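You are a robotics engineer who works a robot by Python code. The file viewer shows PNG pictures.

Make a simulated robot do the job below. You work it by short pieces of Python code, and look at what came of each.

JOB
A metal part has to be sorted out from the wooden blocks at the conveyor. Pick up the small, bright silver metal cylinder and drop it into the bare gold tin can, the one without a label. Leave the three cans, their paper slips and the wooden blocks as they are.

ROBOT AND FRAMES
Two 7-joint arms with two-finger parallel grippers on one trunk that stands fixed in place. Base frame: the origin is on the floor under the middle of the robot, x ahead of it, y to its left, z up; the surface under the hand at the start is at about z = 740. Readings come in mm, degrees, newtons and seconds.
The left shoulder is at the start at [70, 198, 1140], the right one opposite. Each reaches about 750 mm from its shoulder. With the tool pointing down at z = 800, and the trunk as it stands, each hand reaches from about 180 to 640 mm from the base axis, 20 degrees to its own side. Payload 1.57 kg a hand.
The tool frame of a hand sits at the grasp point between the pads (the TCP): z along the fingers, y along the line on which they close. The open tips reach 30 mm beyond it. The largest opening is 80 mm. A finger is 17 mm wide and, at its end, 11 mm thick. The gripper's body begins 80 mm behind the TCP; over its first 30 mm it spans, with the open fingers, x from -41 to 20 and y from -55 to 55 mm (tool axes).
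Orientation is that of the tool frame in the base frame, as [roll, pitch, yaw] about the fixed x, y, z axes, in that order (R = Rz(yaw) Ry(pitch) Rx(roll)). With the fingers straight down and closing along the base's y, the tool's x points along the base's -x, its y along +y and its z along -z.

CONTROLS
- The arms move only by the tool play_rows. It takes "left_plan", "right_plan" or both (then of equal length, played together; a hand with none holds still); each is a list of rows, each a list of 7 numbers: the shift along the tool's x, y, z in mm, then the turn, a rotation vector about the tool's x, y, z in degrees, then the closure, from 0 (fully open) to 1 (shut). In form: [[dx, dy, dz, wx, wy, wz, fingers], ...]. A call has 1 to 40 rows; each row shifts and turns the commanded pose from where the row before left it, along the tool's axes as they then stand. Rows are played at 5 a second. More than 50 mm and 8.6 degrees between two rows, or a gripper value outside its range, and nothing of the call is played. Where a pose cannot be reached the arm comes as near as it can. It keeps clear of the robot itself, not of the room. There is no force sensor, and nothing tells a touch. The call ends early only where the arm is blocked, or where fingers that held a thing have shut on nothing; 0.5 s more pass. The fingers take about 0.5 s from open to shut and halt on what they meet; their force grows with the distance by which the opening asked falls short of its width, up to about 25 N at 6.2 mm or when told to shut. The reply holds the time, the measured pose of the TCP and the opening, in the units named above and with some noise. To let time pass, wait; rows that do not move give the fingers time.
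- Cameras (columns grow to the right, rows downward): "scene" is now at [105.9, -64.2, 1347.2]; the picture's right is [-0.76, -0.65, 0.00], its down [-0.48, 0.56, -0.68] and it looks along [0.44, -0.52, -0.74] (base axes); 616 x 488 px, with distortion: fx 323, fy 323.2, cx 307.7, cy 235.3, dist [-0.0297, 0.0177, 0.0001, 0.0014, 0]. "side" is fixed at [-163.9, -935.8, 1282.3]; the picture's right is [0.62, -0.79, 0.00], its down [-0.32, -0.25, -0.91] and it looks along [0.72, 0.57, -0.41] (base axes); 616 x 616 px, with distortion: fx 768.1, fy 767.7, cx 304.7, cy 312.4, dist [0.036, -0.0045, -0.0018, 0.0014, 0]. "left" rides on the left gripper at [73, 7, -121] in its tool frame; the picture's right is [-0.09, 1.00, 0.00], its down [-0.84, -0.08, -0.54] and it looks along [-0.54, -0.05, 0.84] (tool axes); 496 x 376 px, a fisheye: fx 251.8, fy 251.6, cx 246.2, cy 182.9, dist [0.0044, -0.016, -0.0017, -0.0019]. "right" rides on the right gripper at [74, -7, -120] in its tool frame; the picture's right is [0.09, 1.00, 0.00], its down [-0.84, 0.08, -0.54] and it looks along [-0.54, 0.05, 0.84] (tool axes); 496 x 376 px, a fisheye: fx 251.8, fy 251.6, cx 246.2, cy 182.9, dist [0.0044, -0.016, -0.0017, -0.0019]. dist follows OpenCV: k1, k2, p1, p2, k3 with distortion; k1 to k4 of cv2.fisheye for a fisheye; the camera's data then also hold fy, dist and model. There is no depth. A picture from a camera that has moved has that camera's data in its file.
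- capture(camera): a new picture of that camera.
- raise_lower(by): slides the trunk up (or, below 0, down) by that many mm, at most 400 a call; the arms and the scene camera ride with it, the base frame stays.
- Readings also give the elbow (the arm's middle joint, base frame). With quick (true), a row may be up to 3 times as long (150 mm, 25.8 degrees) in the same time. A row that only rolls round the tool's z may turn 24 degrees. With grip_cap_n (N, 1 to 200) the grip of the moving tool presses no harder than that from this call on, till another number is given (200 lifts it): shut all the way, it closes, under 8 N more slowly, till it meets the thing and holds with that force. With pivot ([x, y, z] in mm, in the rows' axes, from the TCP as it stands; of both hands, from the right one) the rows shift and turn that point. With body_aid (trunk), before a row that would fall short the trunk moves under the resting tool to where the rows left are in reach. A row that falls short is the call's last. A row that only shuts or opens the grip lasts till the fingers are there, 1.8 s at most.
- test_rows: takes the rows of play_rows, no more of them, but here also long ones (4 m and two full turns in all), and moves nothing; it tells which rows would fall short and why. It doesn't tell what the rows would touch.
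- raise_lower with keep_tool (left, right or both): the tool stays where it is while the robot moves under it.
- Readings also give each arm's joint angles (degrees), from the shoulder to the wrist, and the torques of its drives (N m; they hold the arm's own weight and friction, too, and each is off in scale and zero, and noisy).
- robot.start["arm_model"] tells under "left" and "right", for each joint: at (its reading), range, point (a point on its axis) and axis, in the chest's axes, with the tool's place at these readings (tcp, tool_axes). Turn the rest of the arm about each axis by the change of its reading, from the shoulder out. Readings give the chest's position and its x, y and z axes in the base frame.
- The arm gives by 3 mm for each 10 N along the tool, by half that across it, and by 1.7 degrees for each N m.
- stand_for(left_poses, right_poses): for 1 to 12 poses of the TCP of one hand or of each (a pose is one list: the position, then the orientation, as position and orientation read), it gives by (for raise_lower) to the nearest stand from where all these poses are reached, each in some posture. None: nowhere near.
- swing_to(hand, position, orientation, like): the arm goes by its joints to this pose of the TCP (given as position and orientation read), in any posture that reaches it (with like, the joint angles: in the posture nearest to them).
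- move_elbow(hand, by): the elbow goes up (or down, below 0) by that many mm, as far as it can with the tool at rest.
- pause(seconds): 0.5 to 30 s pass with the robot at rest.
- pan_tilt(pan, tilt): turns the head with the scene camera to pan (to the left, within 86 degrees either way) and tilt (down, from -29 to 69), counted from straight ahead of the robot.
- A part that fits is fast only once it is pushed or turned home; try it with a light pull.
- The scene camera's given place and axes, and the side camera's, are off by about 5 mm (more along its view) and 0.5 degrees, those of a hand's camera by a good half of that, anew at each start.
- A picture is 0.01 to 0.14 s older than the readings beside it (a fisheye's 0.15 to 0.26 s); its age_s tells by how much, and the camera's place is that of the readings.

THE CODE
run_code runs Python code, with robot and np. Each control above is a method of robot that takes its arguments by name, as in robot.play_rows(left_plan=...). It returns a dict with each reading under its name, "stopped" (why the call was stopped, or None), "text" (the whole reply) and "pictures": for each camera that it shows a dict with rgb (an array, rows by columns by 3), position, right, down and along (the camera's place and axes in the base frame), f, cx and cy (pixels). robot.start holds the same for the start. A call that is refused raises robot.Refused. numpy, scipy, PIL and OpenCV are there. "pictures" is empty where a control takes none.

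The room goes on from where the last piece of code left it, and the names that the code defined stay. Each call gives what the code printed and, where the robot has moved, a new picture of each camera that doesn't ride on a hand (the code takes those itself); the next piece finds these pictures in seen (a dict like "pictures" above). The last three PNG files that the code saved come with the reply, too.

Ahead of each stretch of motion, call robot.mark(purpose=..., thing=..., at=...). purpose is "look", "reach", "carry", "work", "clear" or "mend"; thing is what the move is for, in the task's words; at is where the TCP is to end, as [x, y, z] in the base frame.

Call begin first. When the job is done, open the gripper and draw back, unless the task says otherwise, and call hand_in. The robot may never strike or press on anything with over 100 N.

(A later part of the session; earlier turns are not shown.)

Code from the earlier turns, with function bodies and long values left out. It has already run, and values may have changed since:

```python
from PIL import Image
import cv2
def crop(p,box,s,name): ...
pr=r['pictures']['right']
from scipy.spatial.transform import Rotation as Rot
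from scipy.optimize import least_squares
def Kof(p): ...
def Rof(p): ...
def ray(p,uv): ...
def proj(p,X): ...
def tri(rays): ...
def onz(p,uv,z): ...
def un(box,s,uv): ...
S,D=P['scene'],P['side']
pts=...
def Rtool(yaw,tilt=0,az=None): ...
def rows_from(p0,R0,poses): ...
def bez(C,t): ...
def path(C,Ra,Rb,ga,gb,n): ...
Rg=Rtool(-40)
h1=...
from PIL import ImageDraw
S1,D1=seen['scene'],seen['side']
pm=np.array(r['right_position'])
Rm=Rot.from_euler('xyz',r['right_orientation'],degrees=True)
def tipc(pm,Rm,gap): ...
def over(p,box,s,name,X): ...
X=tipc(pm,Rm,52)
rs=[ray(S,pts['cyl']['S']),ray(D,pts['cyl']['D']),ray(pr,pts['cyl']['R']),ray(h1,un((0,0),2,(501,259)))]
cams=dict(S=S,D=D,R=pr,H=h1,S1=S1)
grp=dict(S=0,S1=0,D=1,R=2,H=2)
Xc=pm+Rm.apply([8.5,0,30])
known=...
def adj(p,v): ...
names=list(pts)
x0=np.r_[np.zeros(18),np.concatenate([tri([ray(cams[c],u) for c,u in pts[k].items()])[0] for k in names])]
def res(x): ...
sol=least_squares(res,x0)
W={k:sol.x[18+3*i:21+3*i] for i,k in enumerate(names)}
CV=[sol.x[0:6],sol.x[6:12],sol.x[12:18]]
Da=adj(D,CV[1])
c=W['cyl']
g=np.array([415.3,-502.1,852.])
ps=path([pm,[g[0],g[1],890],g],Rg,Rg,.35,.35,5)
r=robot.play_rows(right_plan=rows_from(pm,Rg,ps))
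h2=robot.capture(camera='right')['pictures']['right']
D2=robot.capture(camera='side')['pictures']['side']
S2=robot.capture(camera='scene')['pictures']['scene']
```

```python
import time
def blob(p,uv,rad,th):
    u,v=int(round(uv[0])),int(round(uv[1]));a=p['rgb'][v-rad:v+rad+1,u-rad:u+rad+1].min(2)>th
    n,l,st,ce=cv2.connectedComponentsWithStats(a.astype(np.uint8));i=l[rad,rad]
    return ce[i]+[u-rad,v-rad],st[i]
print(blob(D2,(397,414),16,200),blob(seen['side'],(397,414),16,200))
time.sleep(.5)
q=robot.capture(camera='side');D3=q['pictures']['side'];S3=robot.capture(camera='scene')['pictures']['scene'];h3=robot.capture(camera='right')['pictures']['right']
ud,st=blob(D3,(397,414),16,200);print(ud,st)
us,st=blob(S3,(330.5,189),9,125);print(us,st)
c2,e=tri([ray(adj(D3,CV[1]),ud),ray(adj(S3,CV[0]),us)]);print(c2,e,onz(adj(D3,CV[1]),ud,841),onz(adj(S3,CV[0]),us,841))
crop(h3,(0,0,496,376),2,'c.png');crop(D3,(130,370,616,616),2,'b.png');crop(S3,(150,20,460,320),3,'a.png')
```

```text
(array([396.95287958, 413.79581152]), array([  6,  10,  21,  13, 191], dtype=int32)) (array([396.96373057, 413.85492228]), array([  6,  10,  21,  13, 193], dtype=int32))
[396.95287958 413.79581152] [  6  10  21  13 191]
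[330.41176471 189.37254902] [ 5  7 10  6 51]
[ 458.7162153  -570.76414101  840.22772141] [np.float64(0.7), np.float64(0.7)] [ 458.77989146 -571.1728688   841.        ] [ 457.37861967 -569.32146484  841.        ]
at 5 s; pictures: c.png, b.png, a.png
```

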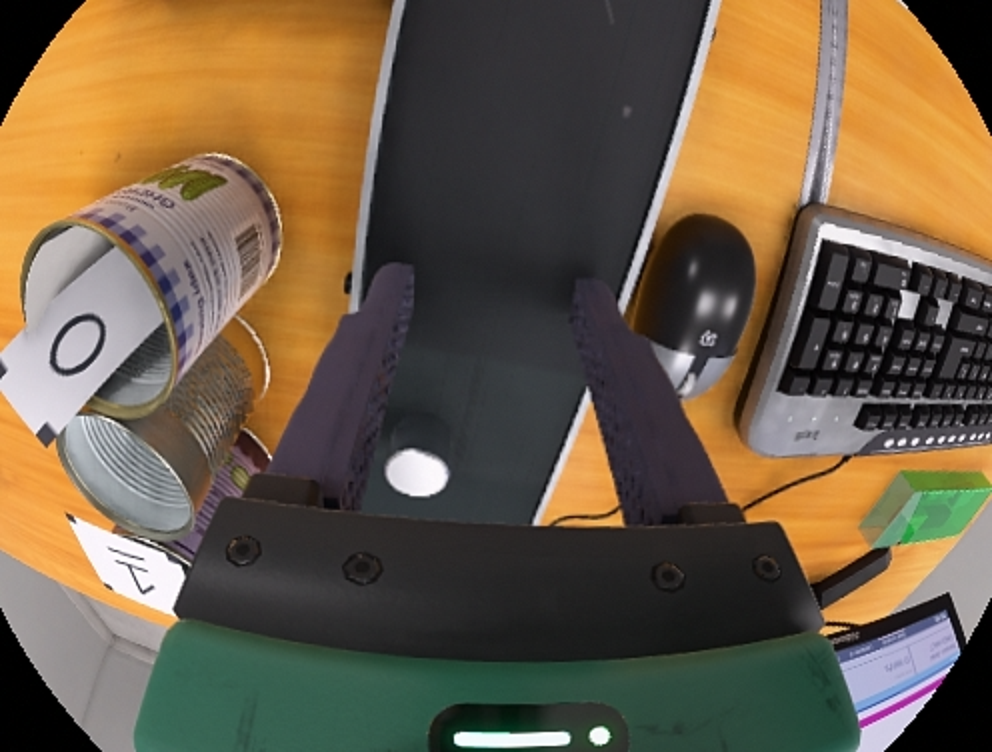

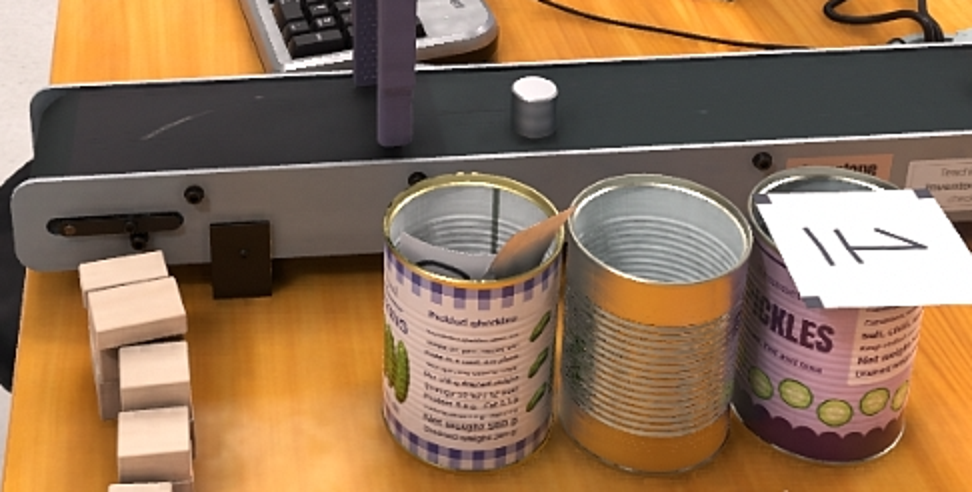

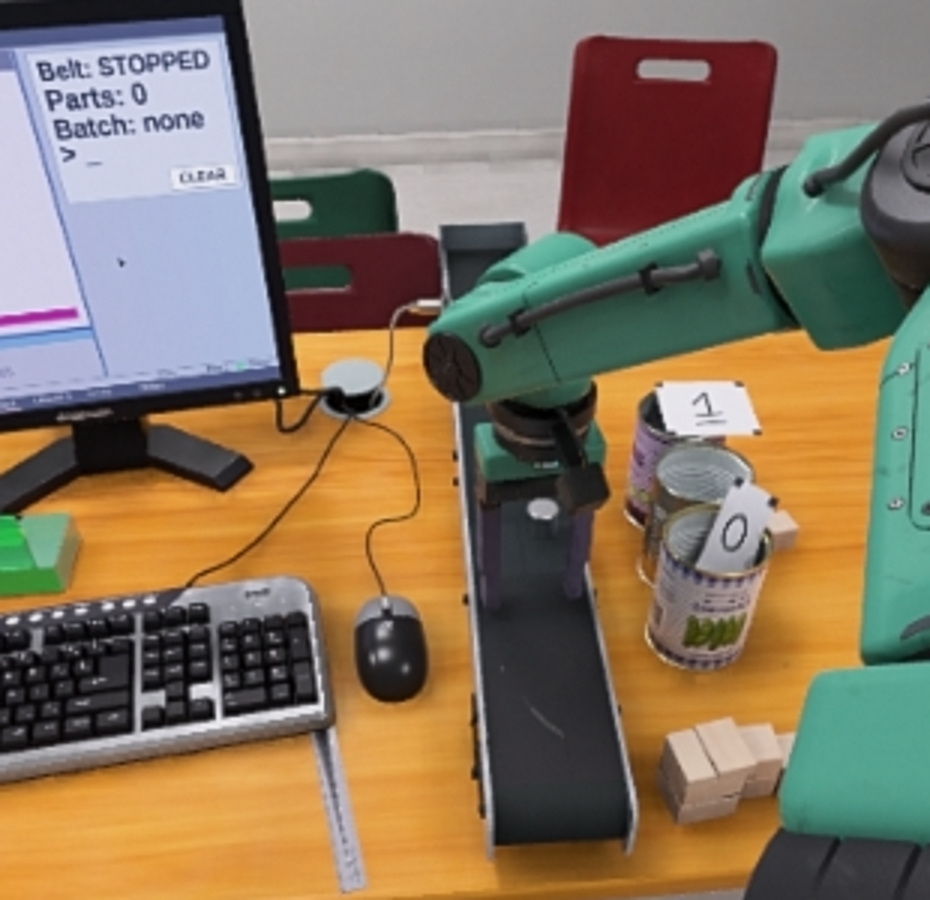

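```python
Ha=adj(h3,CV[2]);Da=adj(D3,CV[1])
uh,st=blob(h3,(208,236),22,150);print(uh,st)
c2,e=tri([ray(Da,ud),ray(adj(S3,CV[0]),us),ray(Ha,uh)]);print(c2,e)
# near rail: bright ridge in side picture and in the hand picture h1
def ridge_col(p,u,v0,v1):
    a=p['rgb'][v0:v1,u].astype(float).min(1);w=np.clip(a-(a.max()*.75),0,None);return (u,v0+(w*np.arange(len(a))).sum()/w.sum())
def ridge_row(p,v,u0,u1):
    a=p['rgb'][v,u0:u1].astype(float).min(1);w=np.clip(a-(a.max()*.75),0,None);return (u0+(w*np.arange(len(a))).sum()/w.sum(),v)
D0=adj(D,CV[1]);H1=adj(h1,CV[2])
for nm,us_,rng in [('near',[ridge_col(D,250,440,460),ridge_col(D,450,432,452)],(192,222)),('far',[ridge_col(D,200,405,418),ridge_col(D,450,392,405)],(295,335))]:
    o,d1=ray(D0,us_[0]);_,d2=ray(D0,us_[1]);n=np.cross(d1,d2)
    for v in (40,80,120):
        oh,dh=ray(H1,ridge_row(h1,v,*rng));X=oh+dh*((o-oh)@n)/(dh@n);print(nm,X.round(1),((X-c2)[:2]@[.725,.689]).round(1))
pm=np.array(r['right_position'])
for tilt in [0,5,8,12]:
    Rn=Rtool(-44,tilt); tip=np.array([c2[0],c2[1],830.]); g=tip-Rn.apply([0,0,23])
    Rc=Rtool(-44,17,-58)
    ps=[((pm+g)/2+[0,0,15],Rn,.35),(g,Rn,.35),(g+[0,0,70],Rn,1),([372,-677,915],Rc,1),([379,-687,850],Rc,1)]
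    print(tilt,robot.test_rows(right_plan=rows_from(pm,Rg,ps))['text'])
```

```text
[208.01457195 236.36612022] [  7  11  31  23 549]
[ 458.35150754 -569.22698557  838.20037819] [np.float64(2.8), np.float64(2.0), np.float64(4.5)]
near [ 337.4 -486.5  819.8] -30.7
near [ 361.6 -512.1  819.7] -30.8
near [ 387.1 -539.2  819.6] -31.0
far [ 388.8 -406.4  819.9] 61.7
far [ 414.3 -433.9  820. ] 61.3
far [ 440.7 -462.   819.9] 61.1
0 right hand would fall short: row 2, 3 (row 2: joint 1 at its end (1 is at the shoulder); short by 16.0 mm and 0.0 degrees; another posture of the arm reaches the last pose; with body_aid the robot looks for a place from which the rows are in reach)
5 every row is in reach
8 every row is in reach
12 every row is in reach
at 5 s; pictures: scene, side
```

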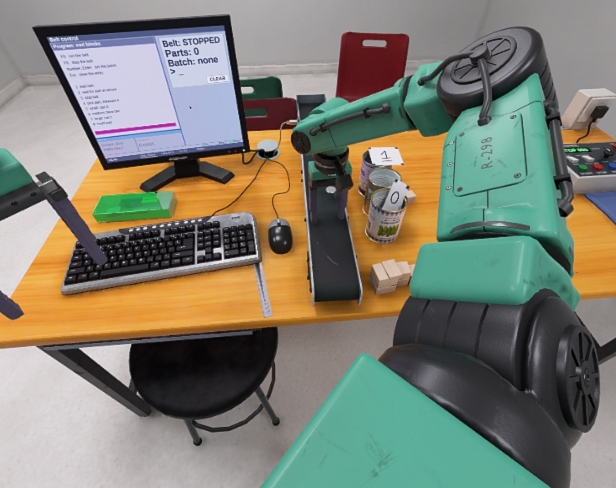

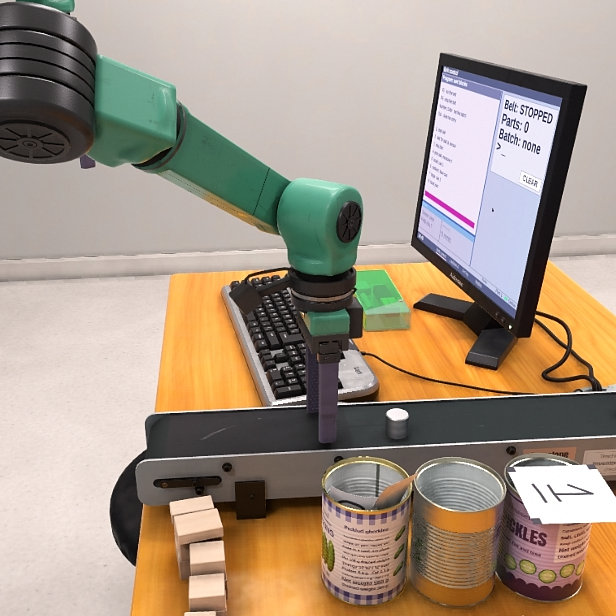

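```python
c2=np.array([458.7,-570.6,840.5])
Rn=Rtool(-44,9);g=np.array([c2[0],c2[1],832.])-Rn.apply([0,0,22])
back=-np.array([np.cos(np.radians(-44)),np.sin(np.radians(-44)),0])
ps=path([pm,pm+[0,-15,28],g+back*30+[0,0,28],g],Rg,Rn,.35,.35,7)
rows=rows_from(pm,Rg,ps);t=robot.test_rows(right_plan=rows)['text'];print(t,g)
if 'every row' in t:
    robot.mark(purpose='mend',thing='silver metal cylinder',at=g.tolist())
    r=robot.play_rows(right_plan=rows);print(r['stopped'],r['right_position'],r['right_orientation'],r['right_finger_gap'],r['right_joint angles'])
    h4=robot.capture(camera='right')['pictures']['right']
    crop(h4,(150,80,350,230),5,'c.png')
    D4=robot.capture(camera='side')['pictures']['side'];crop(D4,(350,370,440,470),8,'b.png')
    S4=robot.capture(camera='scene')['pictures']['scene'];crop(S4,(295,150,370,225),10,'a.png')
```

```text
every row is in reach [ 456.22435019 -568.20929277  853.72914349]
None [455.4, -568.3, 851.9] [-179.8, 8.7, 136.2] 52.0 [-58.5, 119.2, 20.0, 67.4, 117.8, -52.8, 35.2]
at 7 s; pictures: scene, side, c.png, b.png, a.png
```

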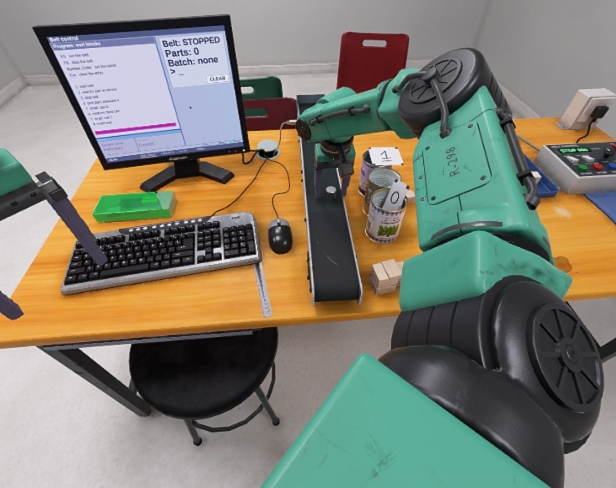

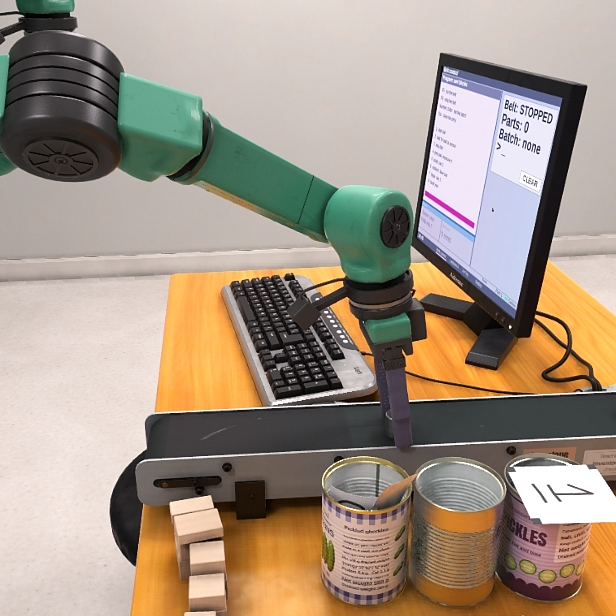

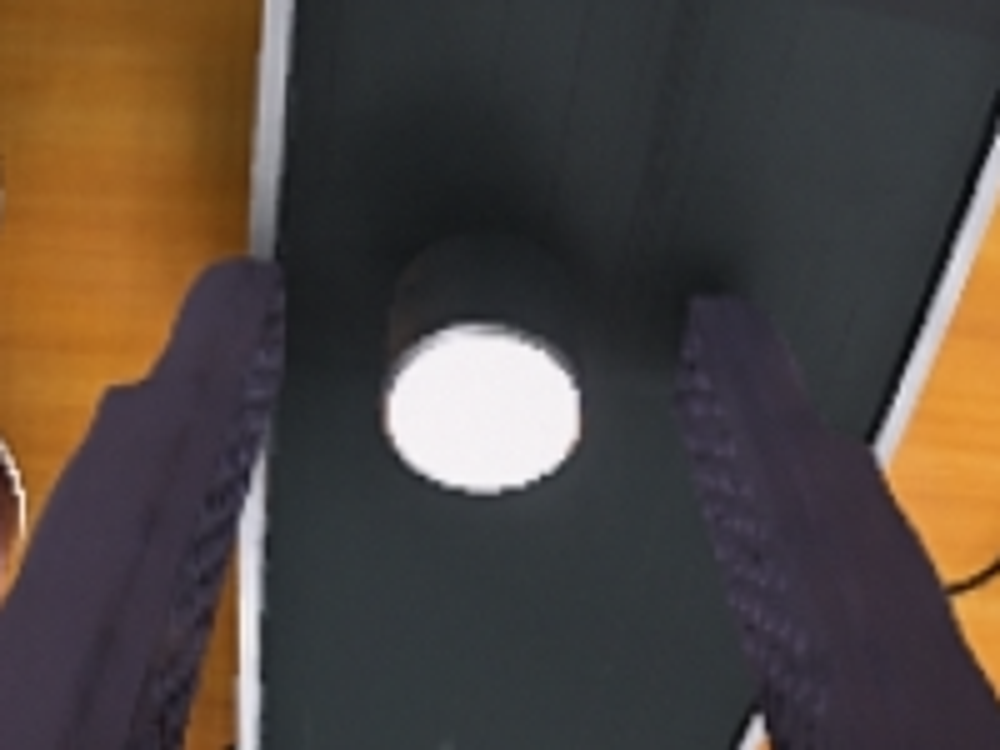

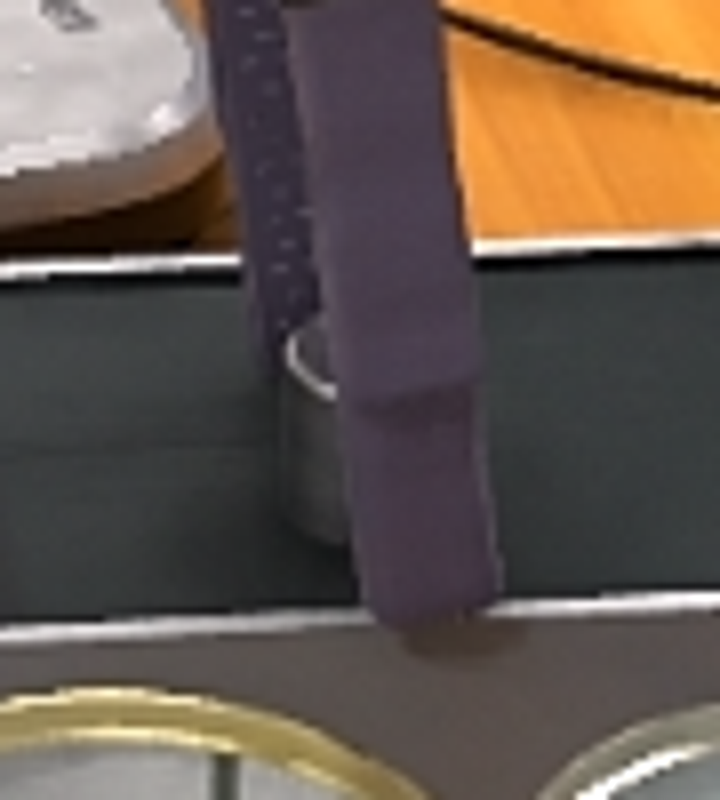

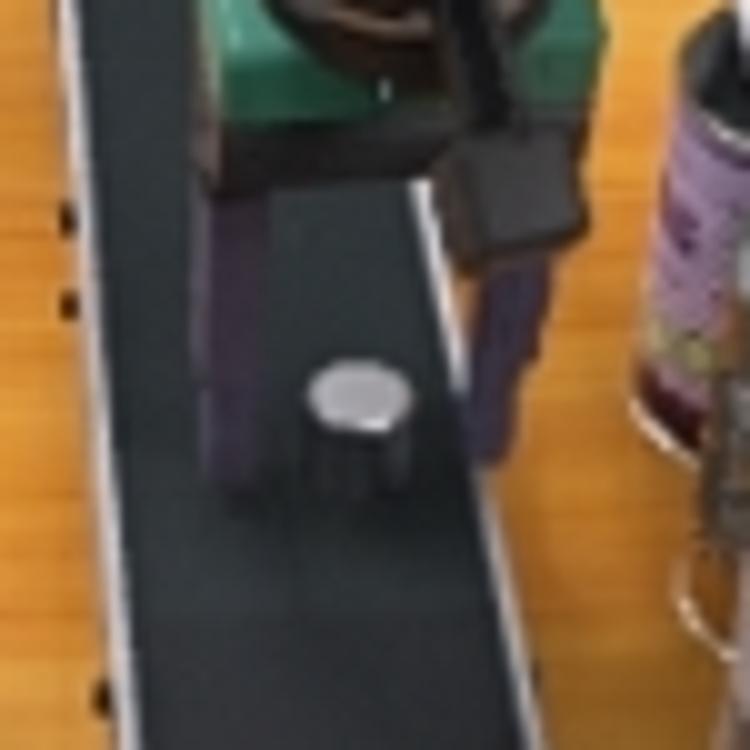

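```python
robot.mark(purpose='reach',thing='silver metal cylinder',at=g.tolist())
r=robot.play_rows(right_plan=[[0,0,0,0,0,0,1]]);print(r['stopped'],r['right_position'],r['right_orientation'],r['right_finger_gap'])
h5=robot.capture(camera='right')['pictures']['right']
can=W['can']
ring=np.array([can+[43*np.cos(a),43*np.sin(a),0] for a in np.linspace(0,6.28,25)]+[can])
over(adj(h5,CV[2]),(0,0,496,376),2,'c.png',ring)
over(adj(D4,CV[1]),(380,430,560,550),5,'b.png',ring)
over(adj(S4,CV[0]),(345,140,425,220),10,'a.png',ring)
pm=np.array(r['right_position'])
for tilt in (14,16,18,20):
    Rc=Rtool(-44,tilt,-58);zc=Rc.apply([0,0,1])
    rel=can-zc*10+[0,0,-12];ab=rel-zc*60
    ps=path([pm,pm+[0,0,85],ab+[25,35,30],ab],Rn,Rc,1,1,10)+path([ab,rel],Rc,Rc,1,1,4)
    print(tilt,rel,robot.test_rows(right_plan=rows_from(pm,Rn,ps))['text'])
```

```text
None [455.4, -568.9, 852.3] [-179.8, 9.1, 136.1] 23.6
14 [ 378.16212893 -685.00764569  845.91057628] every row is in reach
16 [ 377.98346421 -684.72172237  845.82023597] every row is in reach
18 [ 377.80657907 -684.43864698  845.71818418] every row is in reach
20 [ 377.63168903 -684.1587644   845.60454522] every row is in reach
at 7 s; pictures: scene, side, c.png, b.png, a.png
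```

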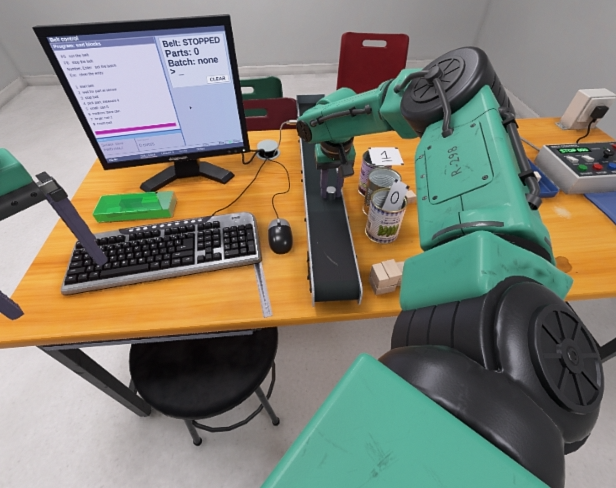

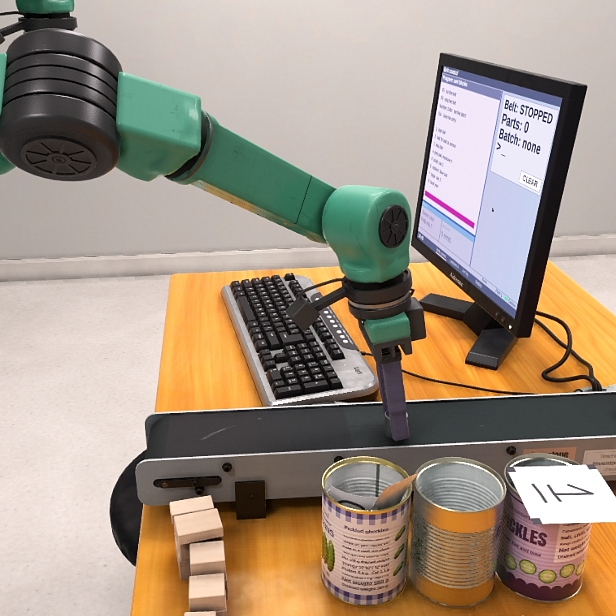

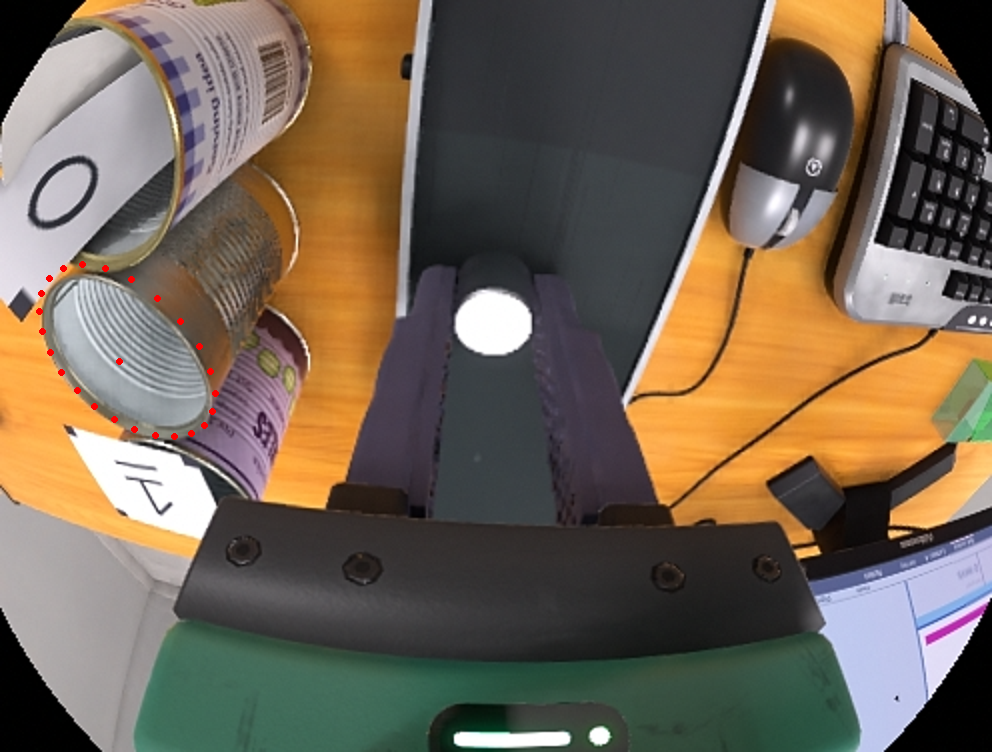

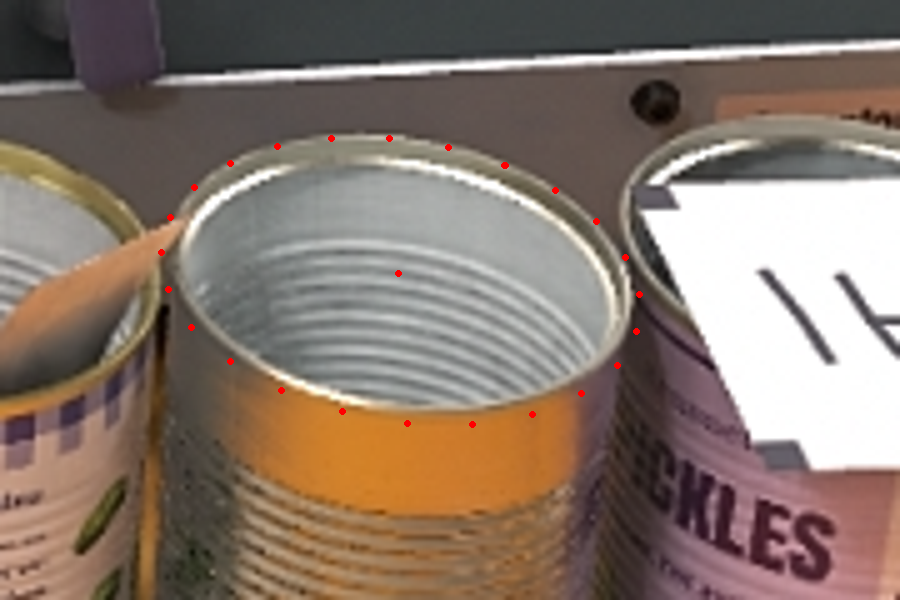

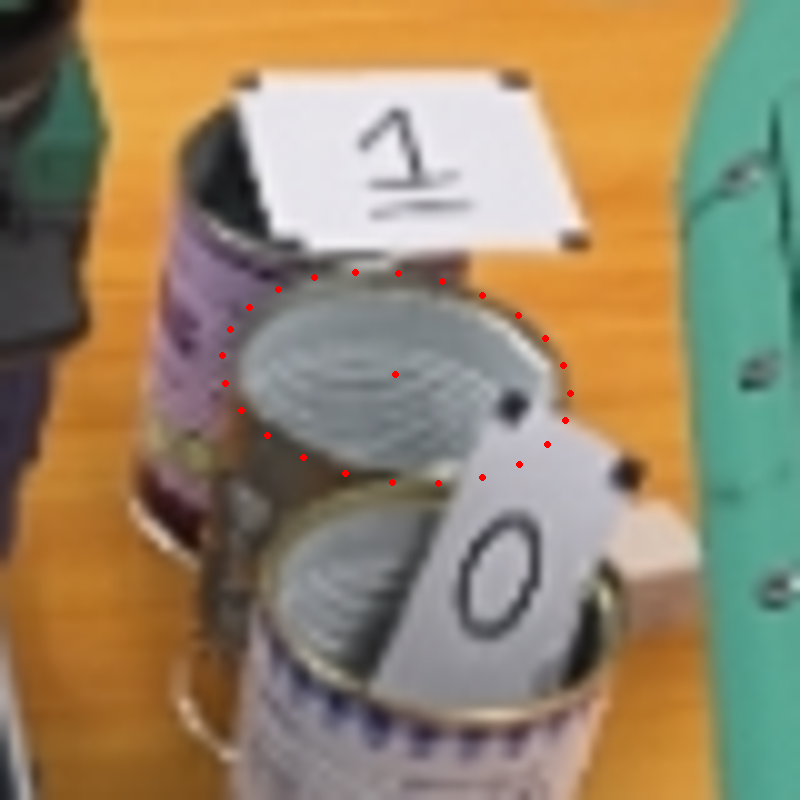

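```python
can=np.array([379.3,-687.,850.])
Rc=Rtool(-44,16,-52);zc=Rc.apply([0,0,1])
rel=can-zc*12+[0,0,-8];ab=rel+[-4,5,48]
ps=path([pm,pm+[0,0,100],ab+[15,25,40],ab],Rn,Rc,1,1,11)
for q,_,_ in ps: print(q.round(),np.linalg.norm((q-can)[:2]).round())
t=robot.test_rows(right_plan=rows_from(pm,Rn,ps+path([ab,rel],Rc,Rc,1,1,4)))['text'];print(t,rel)
if 'every row' in t:
    robot.mark(purpose='carry',thing='silver metal cylinder into the bare gold tin can',at=rel.tolist())
    r=robot.play_rows(right_plan=rows_from(pm,Rn,ps));print(r['stopped'],r['right_position'],r['right_orientation'],r['right_finger_gap'],r['right_joint angles'])
    ring=np.array([can+[42*np.cos(a),42*np.sin(a),0] for a in np.linspace(0,6.28,25)]+[can])
    h6=robot.capture(camera='right')['pictures']['right'];D6=robot.capture(camera='side')['pictures']['side']
    pm=np.array(r['right_position']);Rm=Rot.from_euler('xyz',r['right_orientation'],degrees=True)
    over(adj(h6,CV[2]),(0,0,496,376),2,'c.png',ring)
    over(adj(D6,CV[1]),(380,380,560,550),5,'b.png',np.r_[ring,tipc(pm,Rm,24)])
```

```text
[ 455. -569.  856.] 140.0
[ 455. -570.  868.] 140.0
[ 452. -573.  885.] 136.0
[ 446. -581.  906.] 125.0
[ 433. -598.  923.] 104.0
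[ 417. -619.  930.] 78.0
[ 401. -640.  929.] 52.0
[ 388. -658.  922.] 31.0
[ 379. -670.  912.] 17.0
[ 375. -677.  905.] 11.0
[ 373. -679.  902.] 10.0
every row is in reach [ 377.26360839 -684.39353759  853.53514035]
None [373.9, -679.7, 903.4] [-177.9, 15.8, 136.1] 23.6 [-24.4, 104.4, -3.3, 66.5, 106.0, -56.2, 23.0]
at 10 s; pictures: scene, side, c.png, b.png
```

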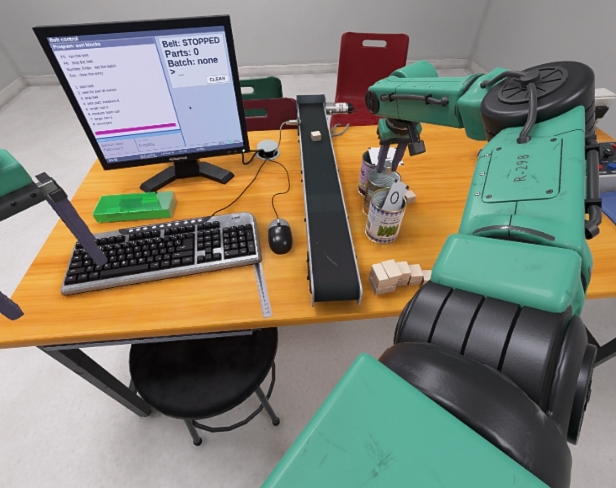

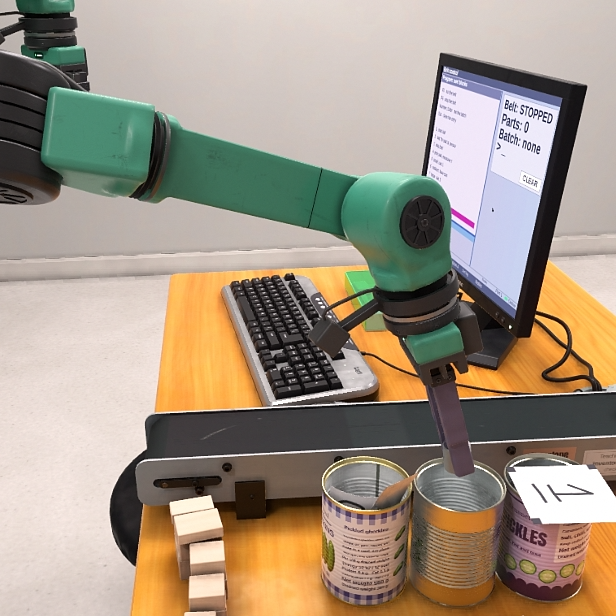

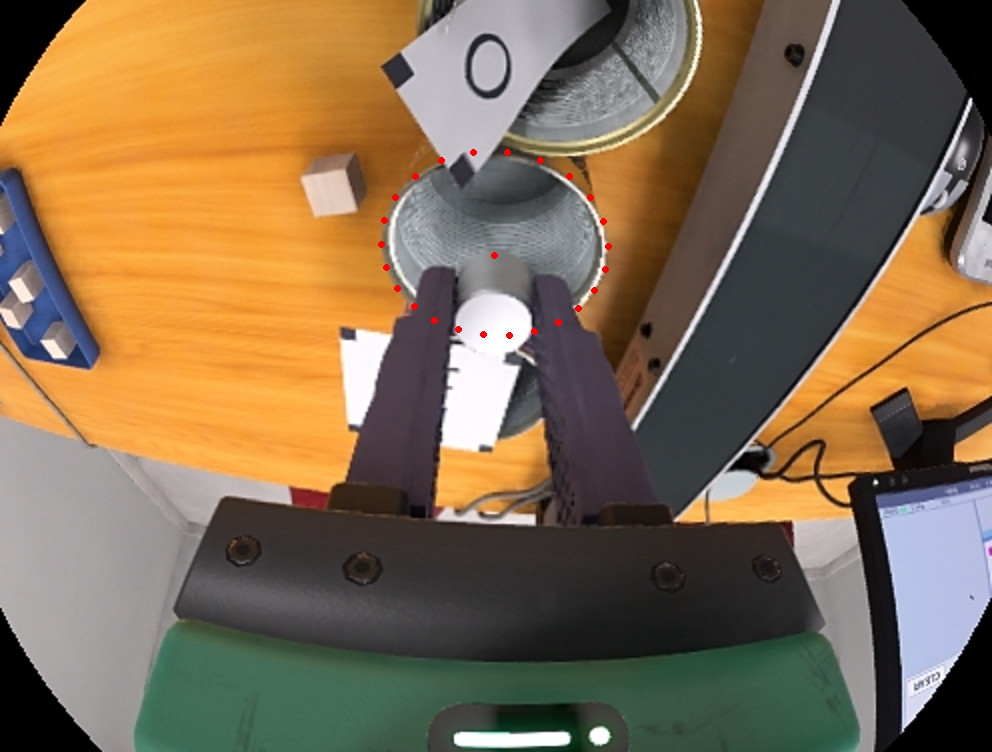

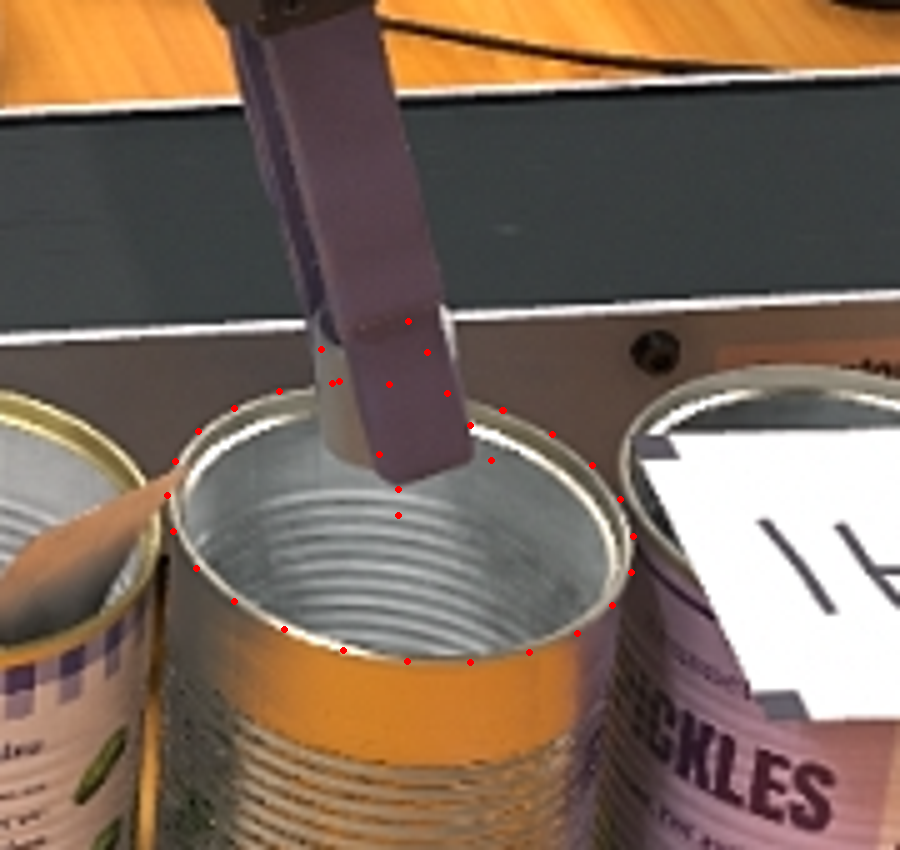

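```python
rel=np.array([377.5,-684.6,852.])
robot.mark(purpose='carry',thing='silver metal cylinder into the bare gold tin can',at=rel.tolist())
r=robot.play_rows(right_plan=rows_from(pm,Rc,path([pm,rel],Rc,Rc,1,1,4)));print(r['stopped'],r['right_position'],r['right_orientation'],r['right_finger_gap'])
pm=np.array(r['right_position'])
D7=robot.capture(camera='side')['pictures']['side']
diff=np.abs(cv2.blur(D7['rgb'][530:610,410:505],(3,3)).astype(float)-cv2.blur(D6['rgb'][530:610,410:505],(3,3))).mean();print('can change',diff)
if r['stopped'] is None and np.linalg.norm(pm-rel)<4 and diff<12:
    robot.mark(purpose='clear',thing='silver metal cylinder',at=rel.tolist())
    r=robot.play_rows(right_plan=[[0,0,0,0,0,0,.56]]);print(r['stopped'],r['right_position'],r['right_finger_gap'])
h7=robot.capture(camera='right')['pictures']['right'];D7=robot.capture(camera='side')['pictures']['side']
crop(h7,(120,30,370,240),4,'c.png');crop(D7,(300,380,616,616),3,'b.png')
```

```text
None [375.7, -684.9, 850.2] [-177.9, 15.8, 136.1] 23.6
can change 0.48175438596491227
None [377.4, -684.5, 851.4] 35.5
at 13 s; pictures: scene, side, c.png, b.png
```

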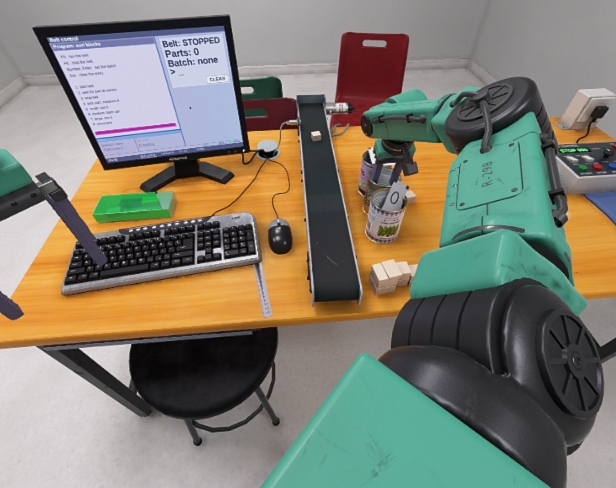

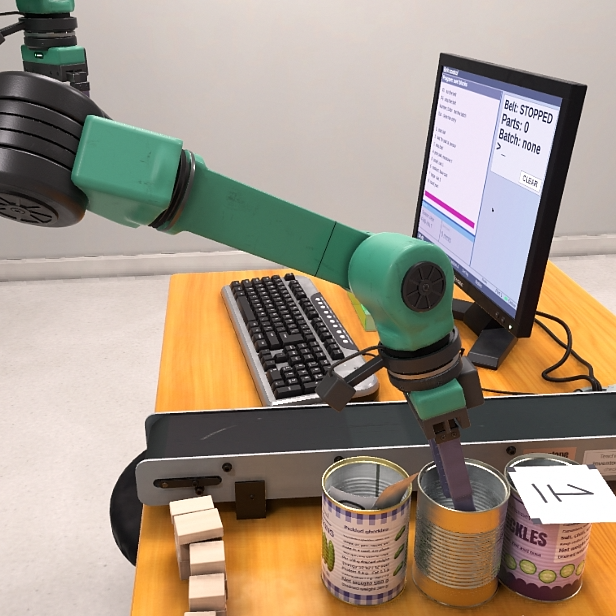

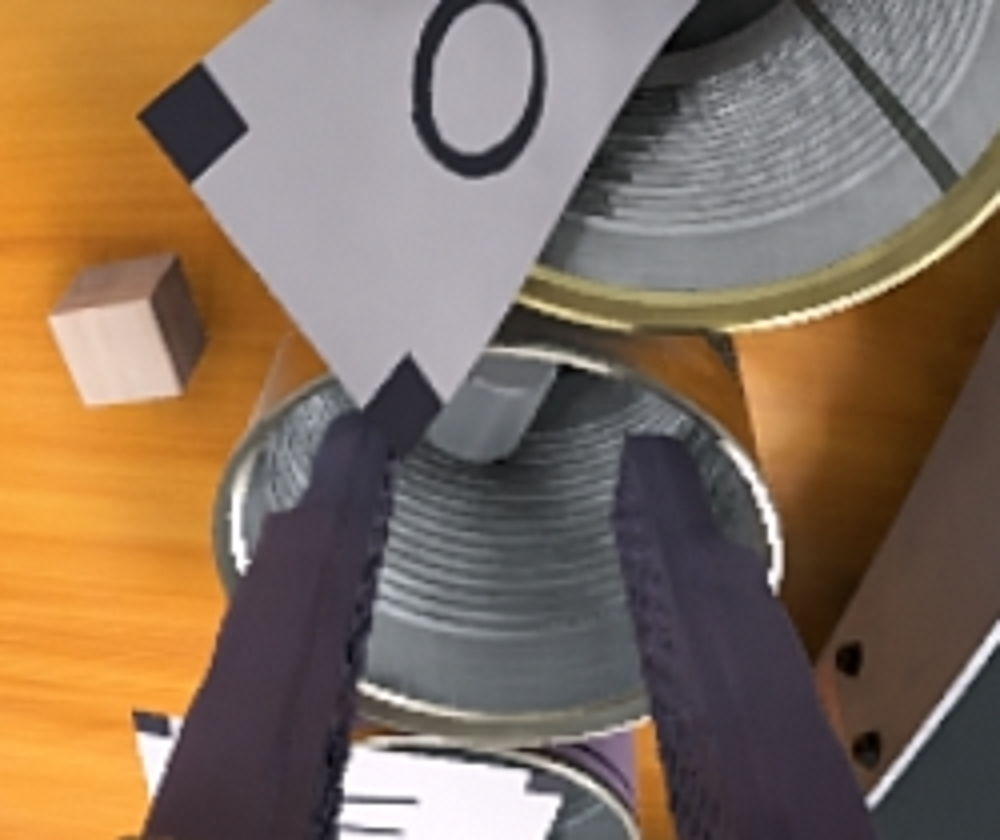

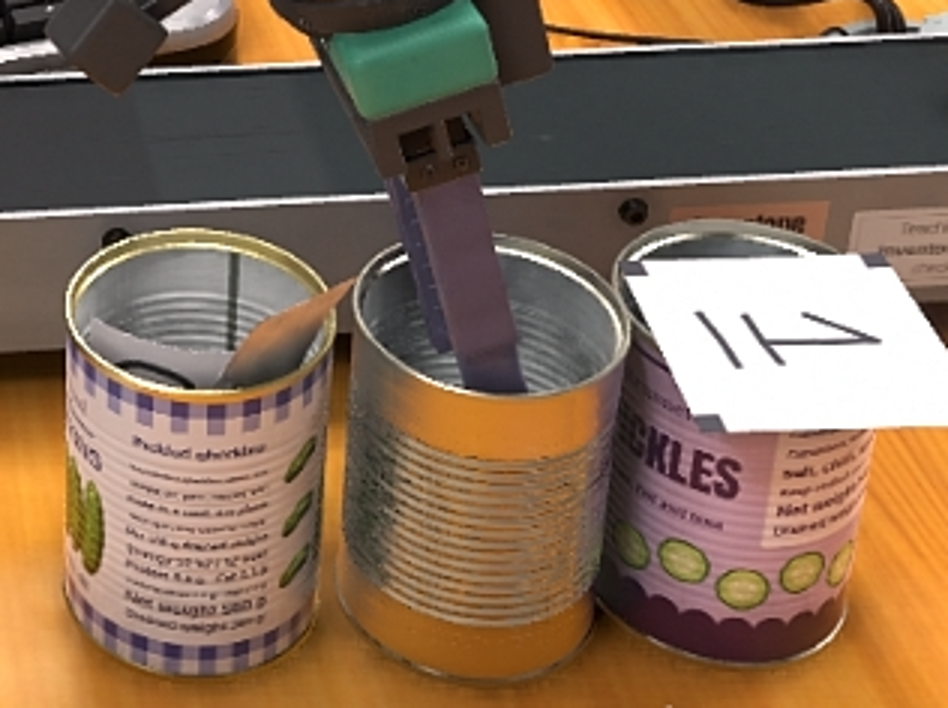

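```python
pm=np.array(r['right_position']);end=np.array([368,-672,1010.])
ps=path([pm,end],Rc,Rc,.56,.56,8)
ps=[(q,Q,(.56 if q[2]<950 else 0.)) for q,Q,_ in ps]
rows=rows_from(pm,Rc,ps);t=robot.test_rows(right_plan=rows)['text'];print(t)
if 'every row' in t:
    robot.mark(purpose='clear',thing='bare gold tin can',at=end.tolist())
    r=robot.play_rows(right_plan=rows);print(r['stopped'],r['right_position'],r['right_finger_gap'])
h8=robot.capture(camera='right')['pictures']['right'];D8=robot.capture(camera='side')['pictures']['side'];S8=robot.capture(camera='scene')['pictures']['scene']
crop(h8,(160,10,340,170),5,'c.png')
Image.fromarray(np.vstack([D['rgb'][380:,130:],D8['rgb'][380:,130:]])).resize((972,944)).save('b.png')
Image.fromarray(np.hstack([S['rgb'][110:310,290:440],S8['rgb'][110:310,290:440]])).resize((1200,800),Image.BICUBIC).save('a.png')
```

```text
every row is in reach
None [367.4, -670.7, 1009.2] 79.9
at 15 s; pictures: scene, side, c.png, b.png, a.png
```

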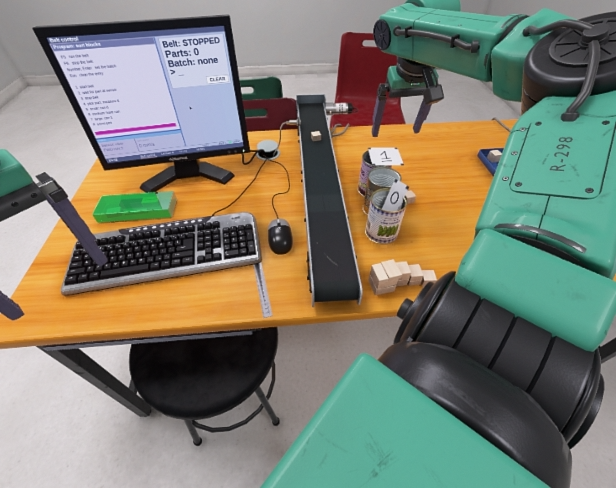

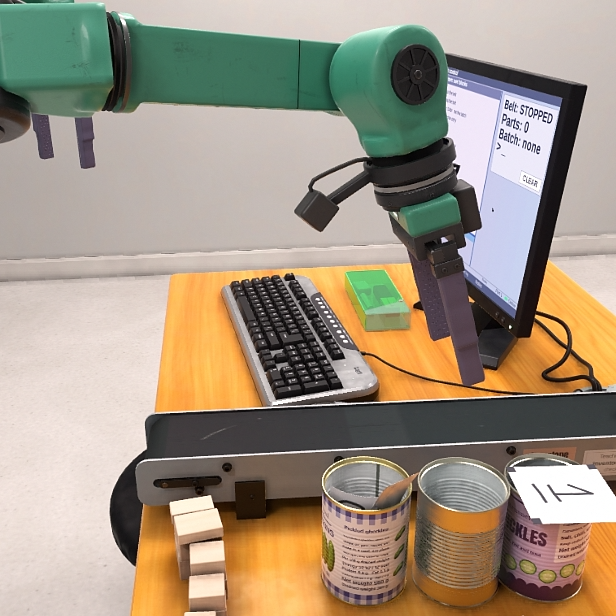

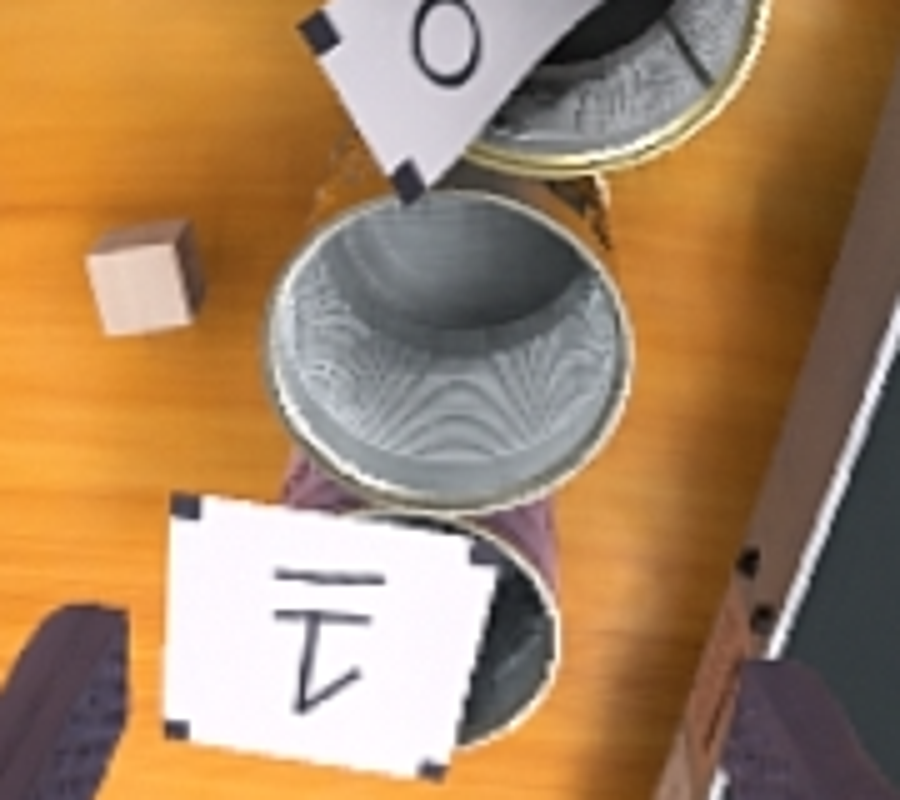

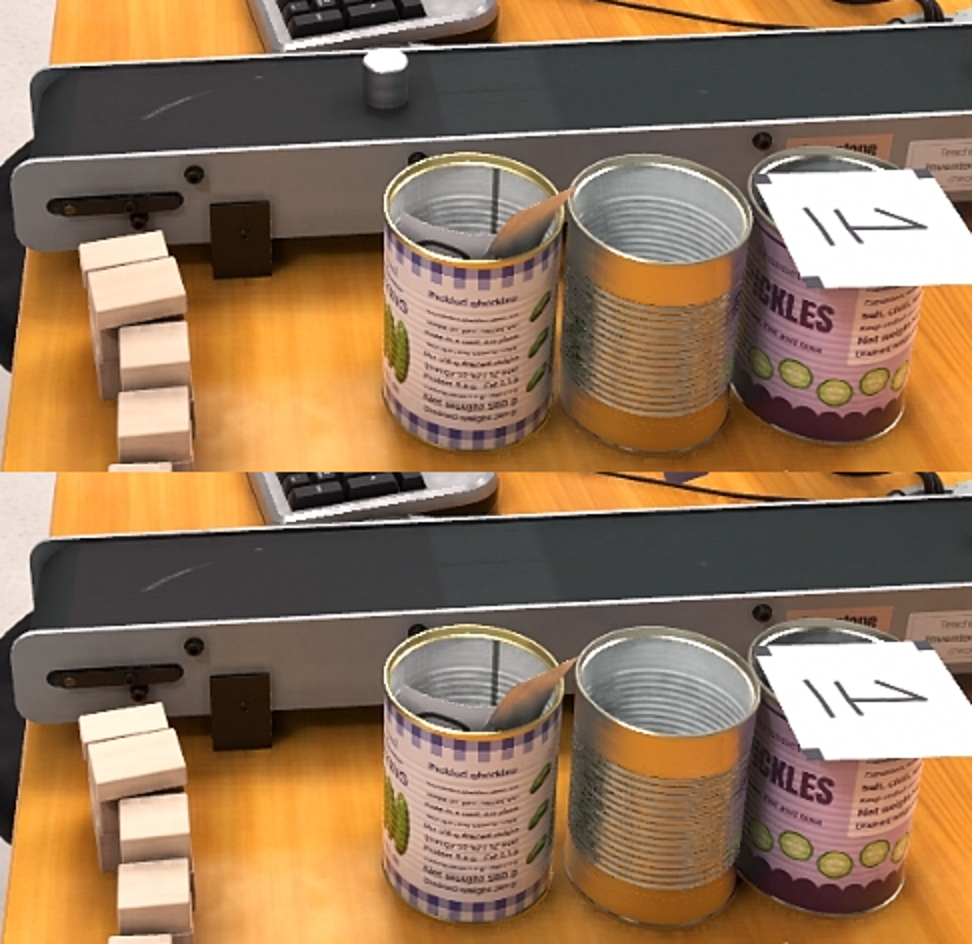

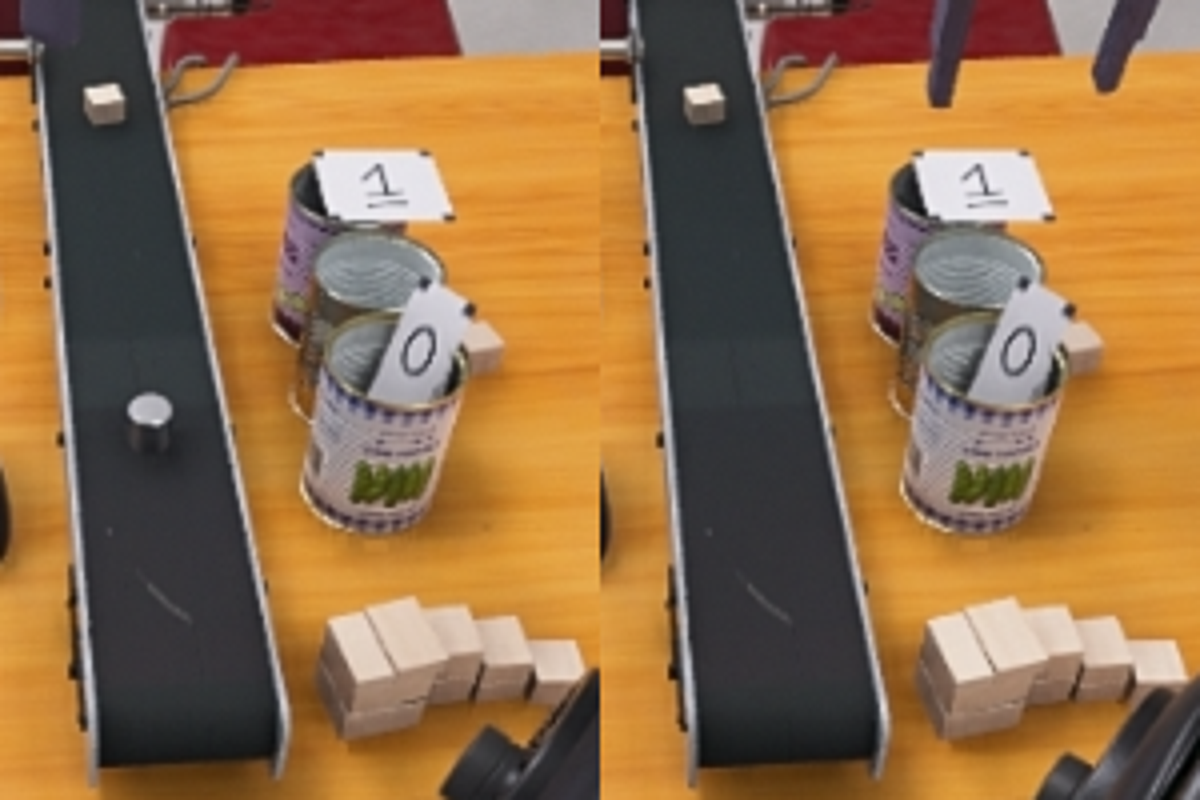

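```python
hs=[robot.capture(camera='right')['pictures']['right'] for _ in range(6)]
h9=dict(hs[-1]);h9['rgb']=np.mean([h['rgb'] for h in hs],0).astype(np.uint8)
crop(h9,(0,0,496,376),2,'a.png');crop(h9,(205,25,295,120),10,'b.png');crop(h7,(190,95,300,175),9,'c.png')
o=adj(h9,CV[2])['position'];cc=np.array([381,-689.]);d=np.linalg.norm(o[:2]-cc);print(o,d)
for z in (741,753,765): print(z,'hidden width from near wall',(d-39.5)*(850-z)/(o[2]-850))
for z in (753,770,790): X=onz(adj(h7,CV[2]),un((120,30),4,(490,405)),z);print(X.round(),np.linalg.norm(X[:2]-cc))
```

```text
[ 293.94880861 -605.28384222 1105.92084748] 120.77377610759812
741 hidden width from near wall 34.61555275006725
753 hidden width from near wall 30.804666208775444
765 hidden width from near wall 26.993779667483636
[ 408. -722.  753.] 43.30877617450715
[ 399. -713.  770.] 30.590069823650516
[ 389. -703.  790.] 15.840389573552557
at 15 s; pictures: a.png, b.png, c.png
```

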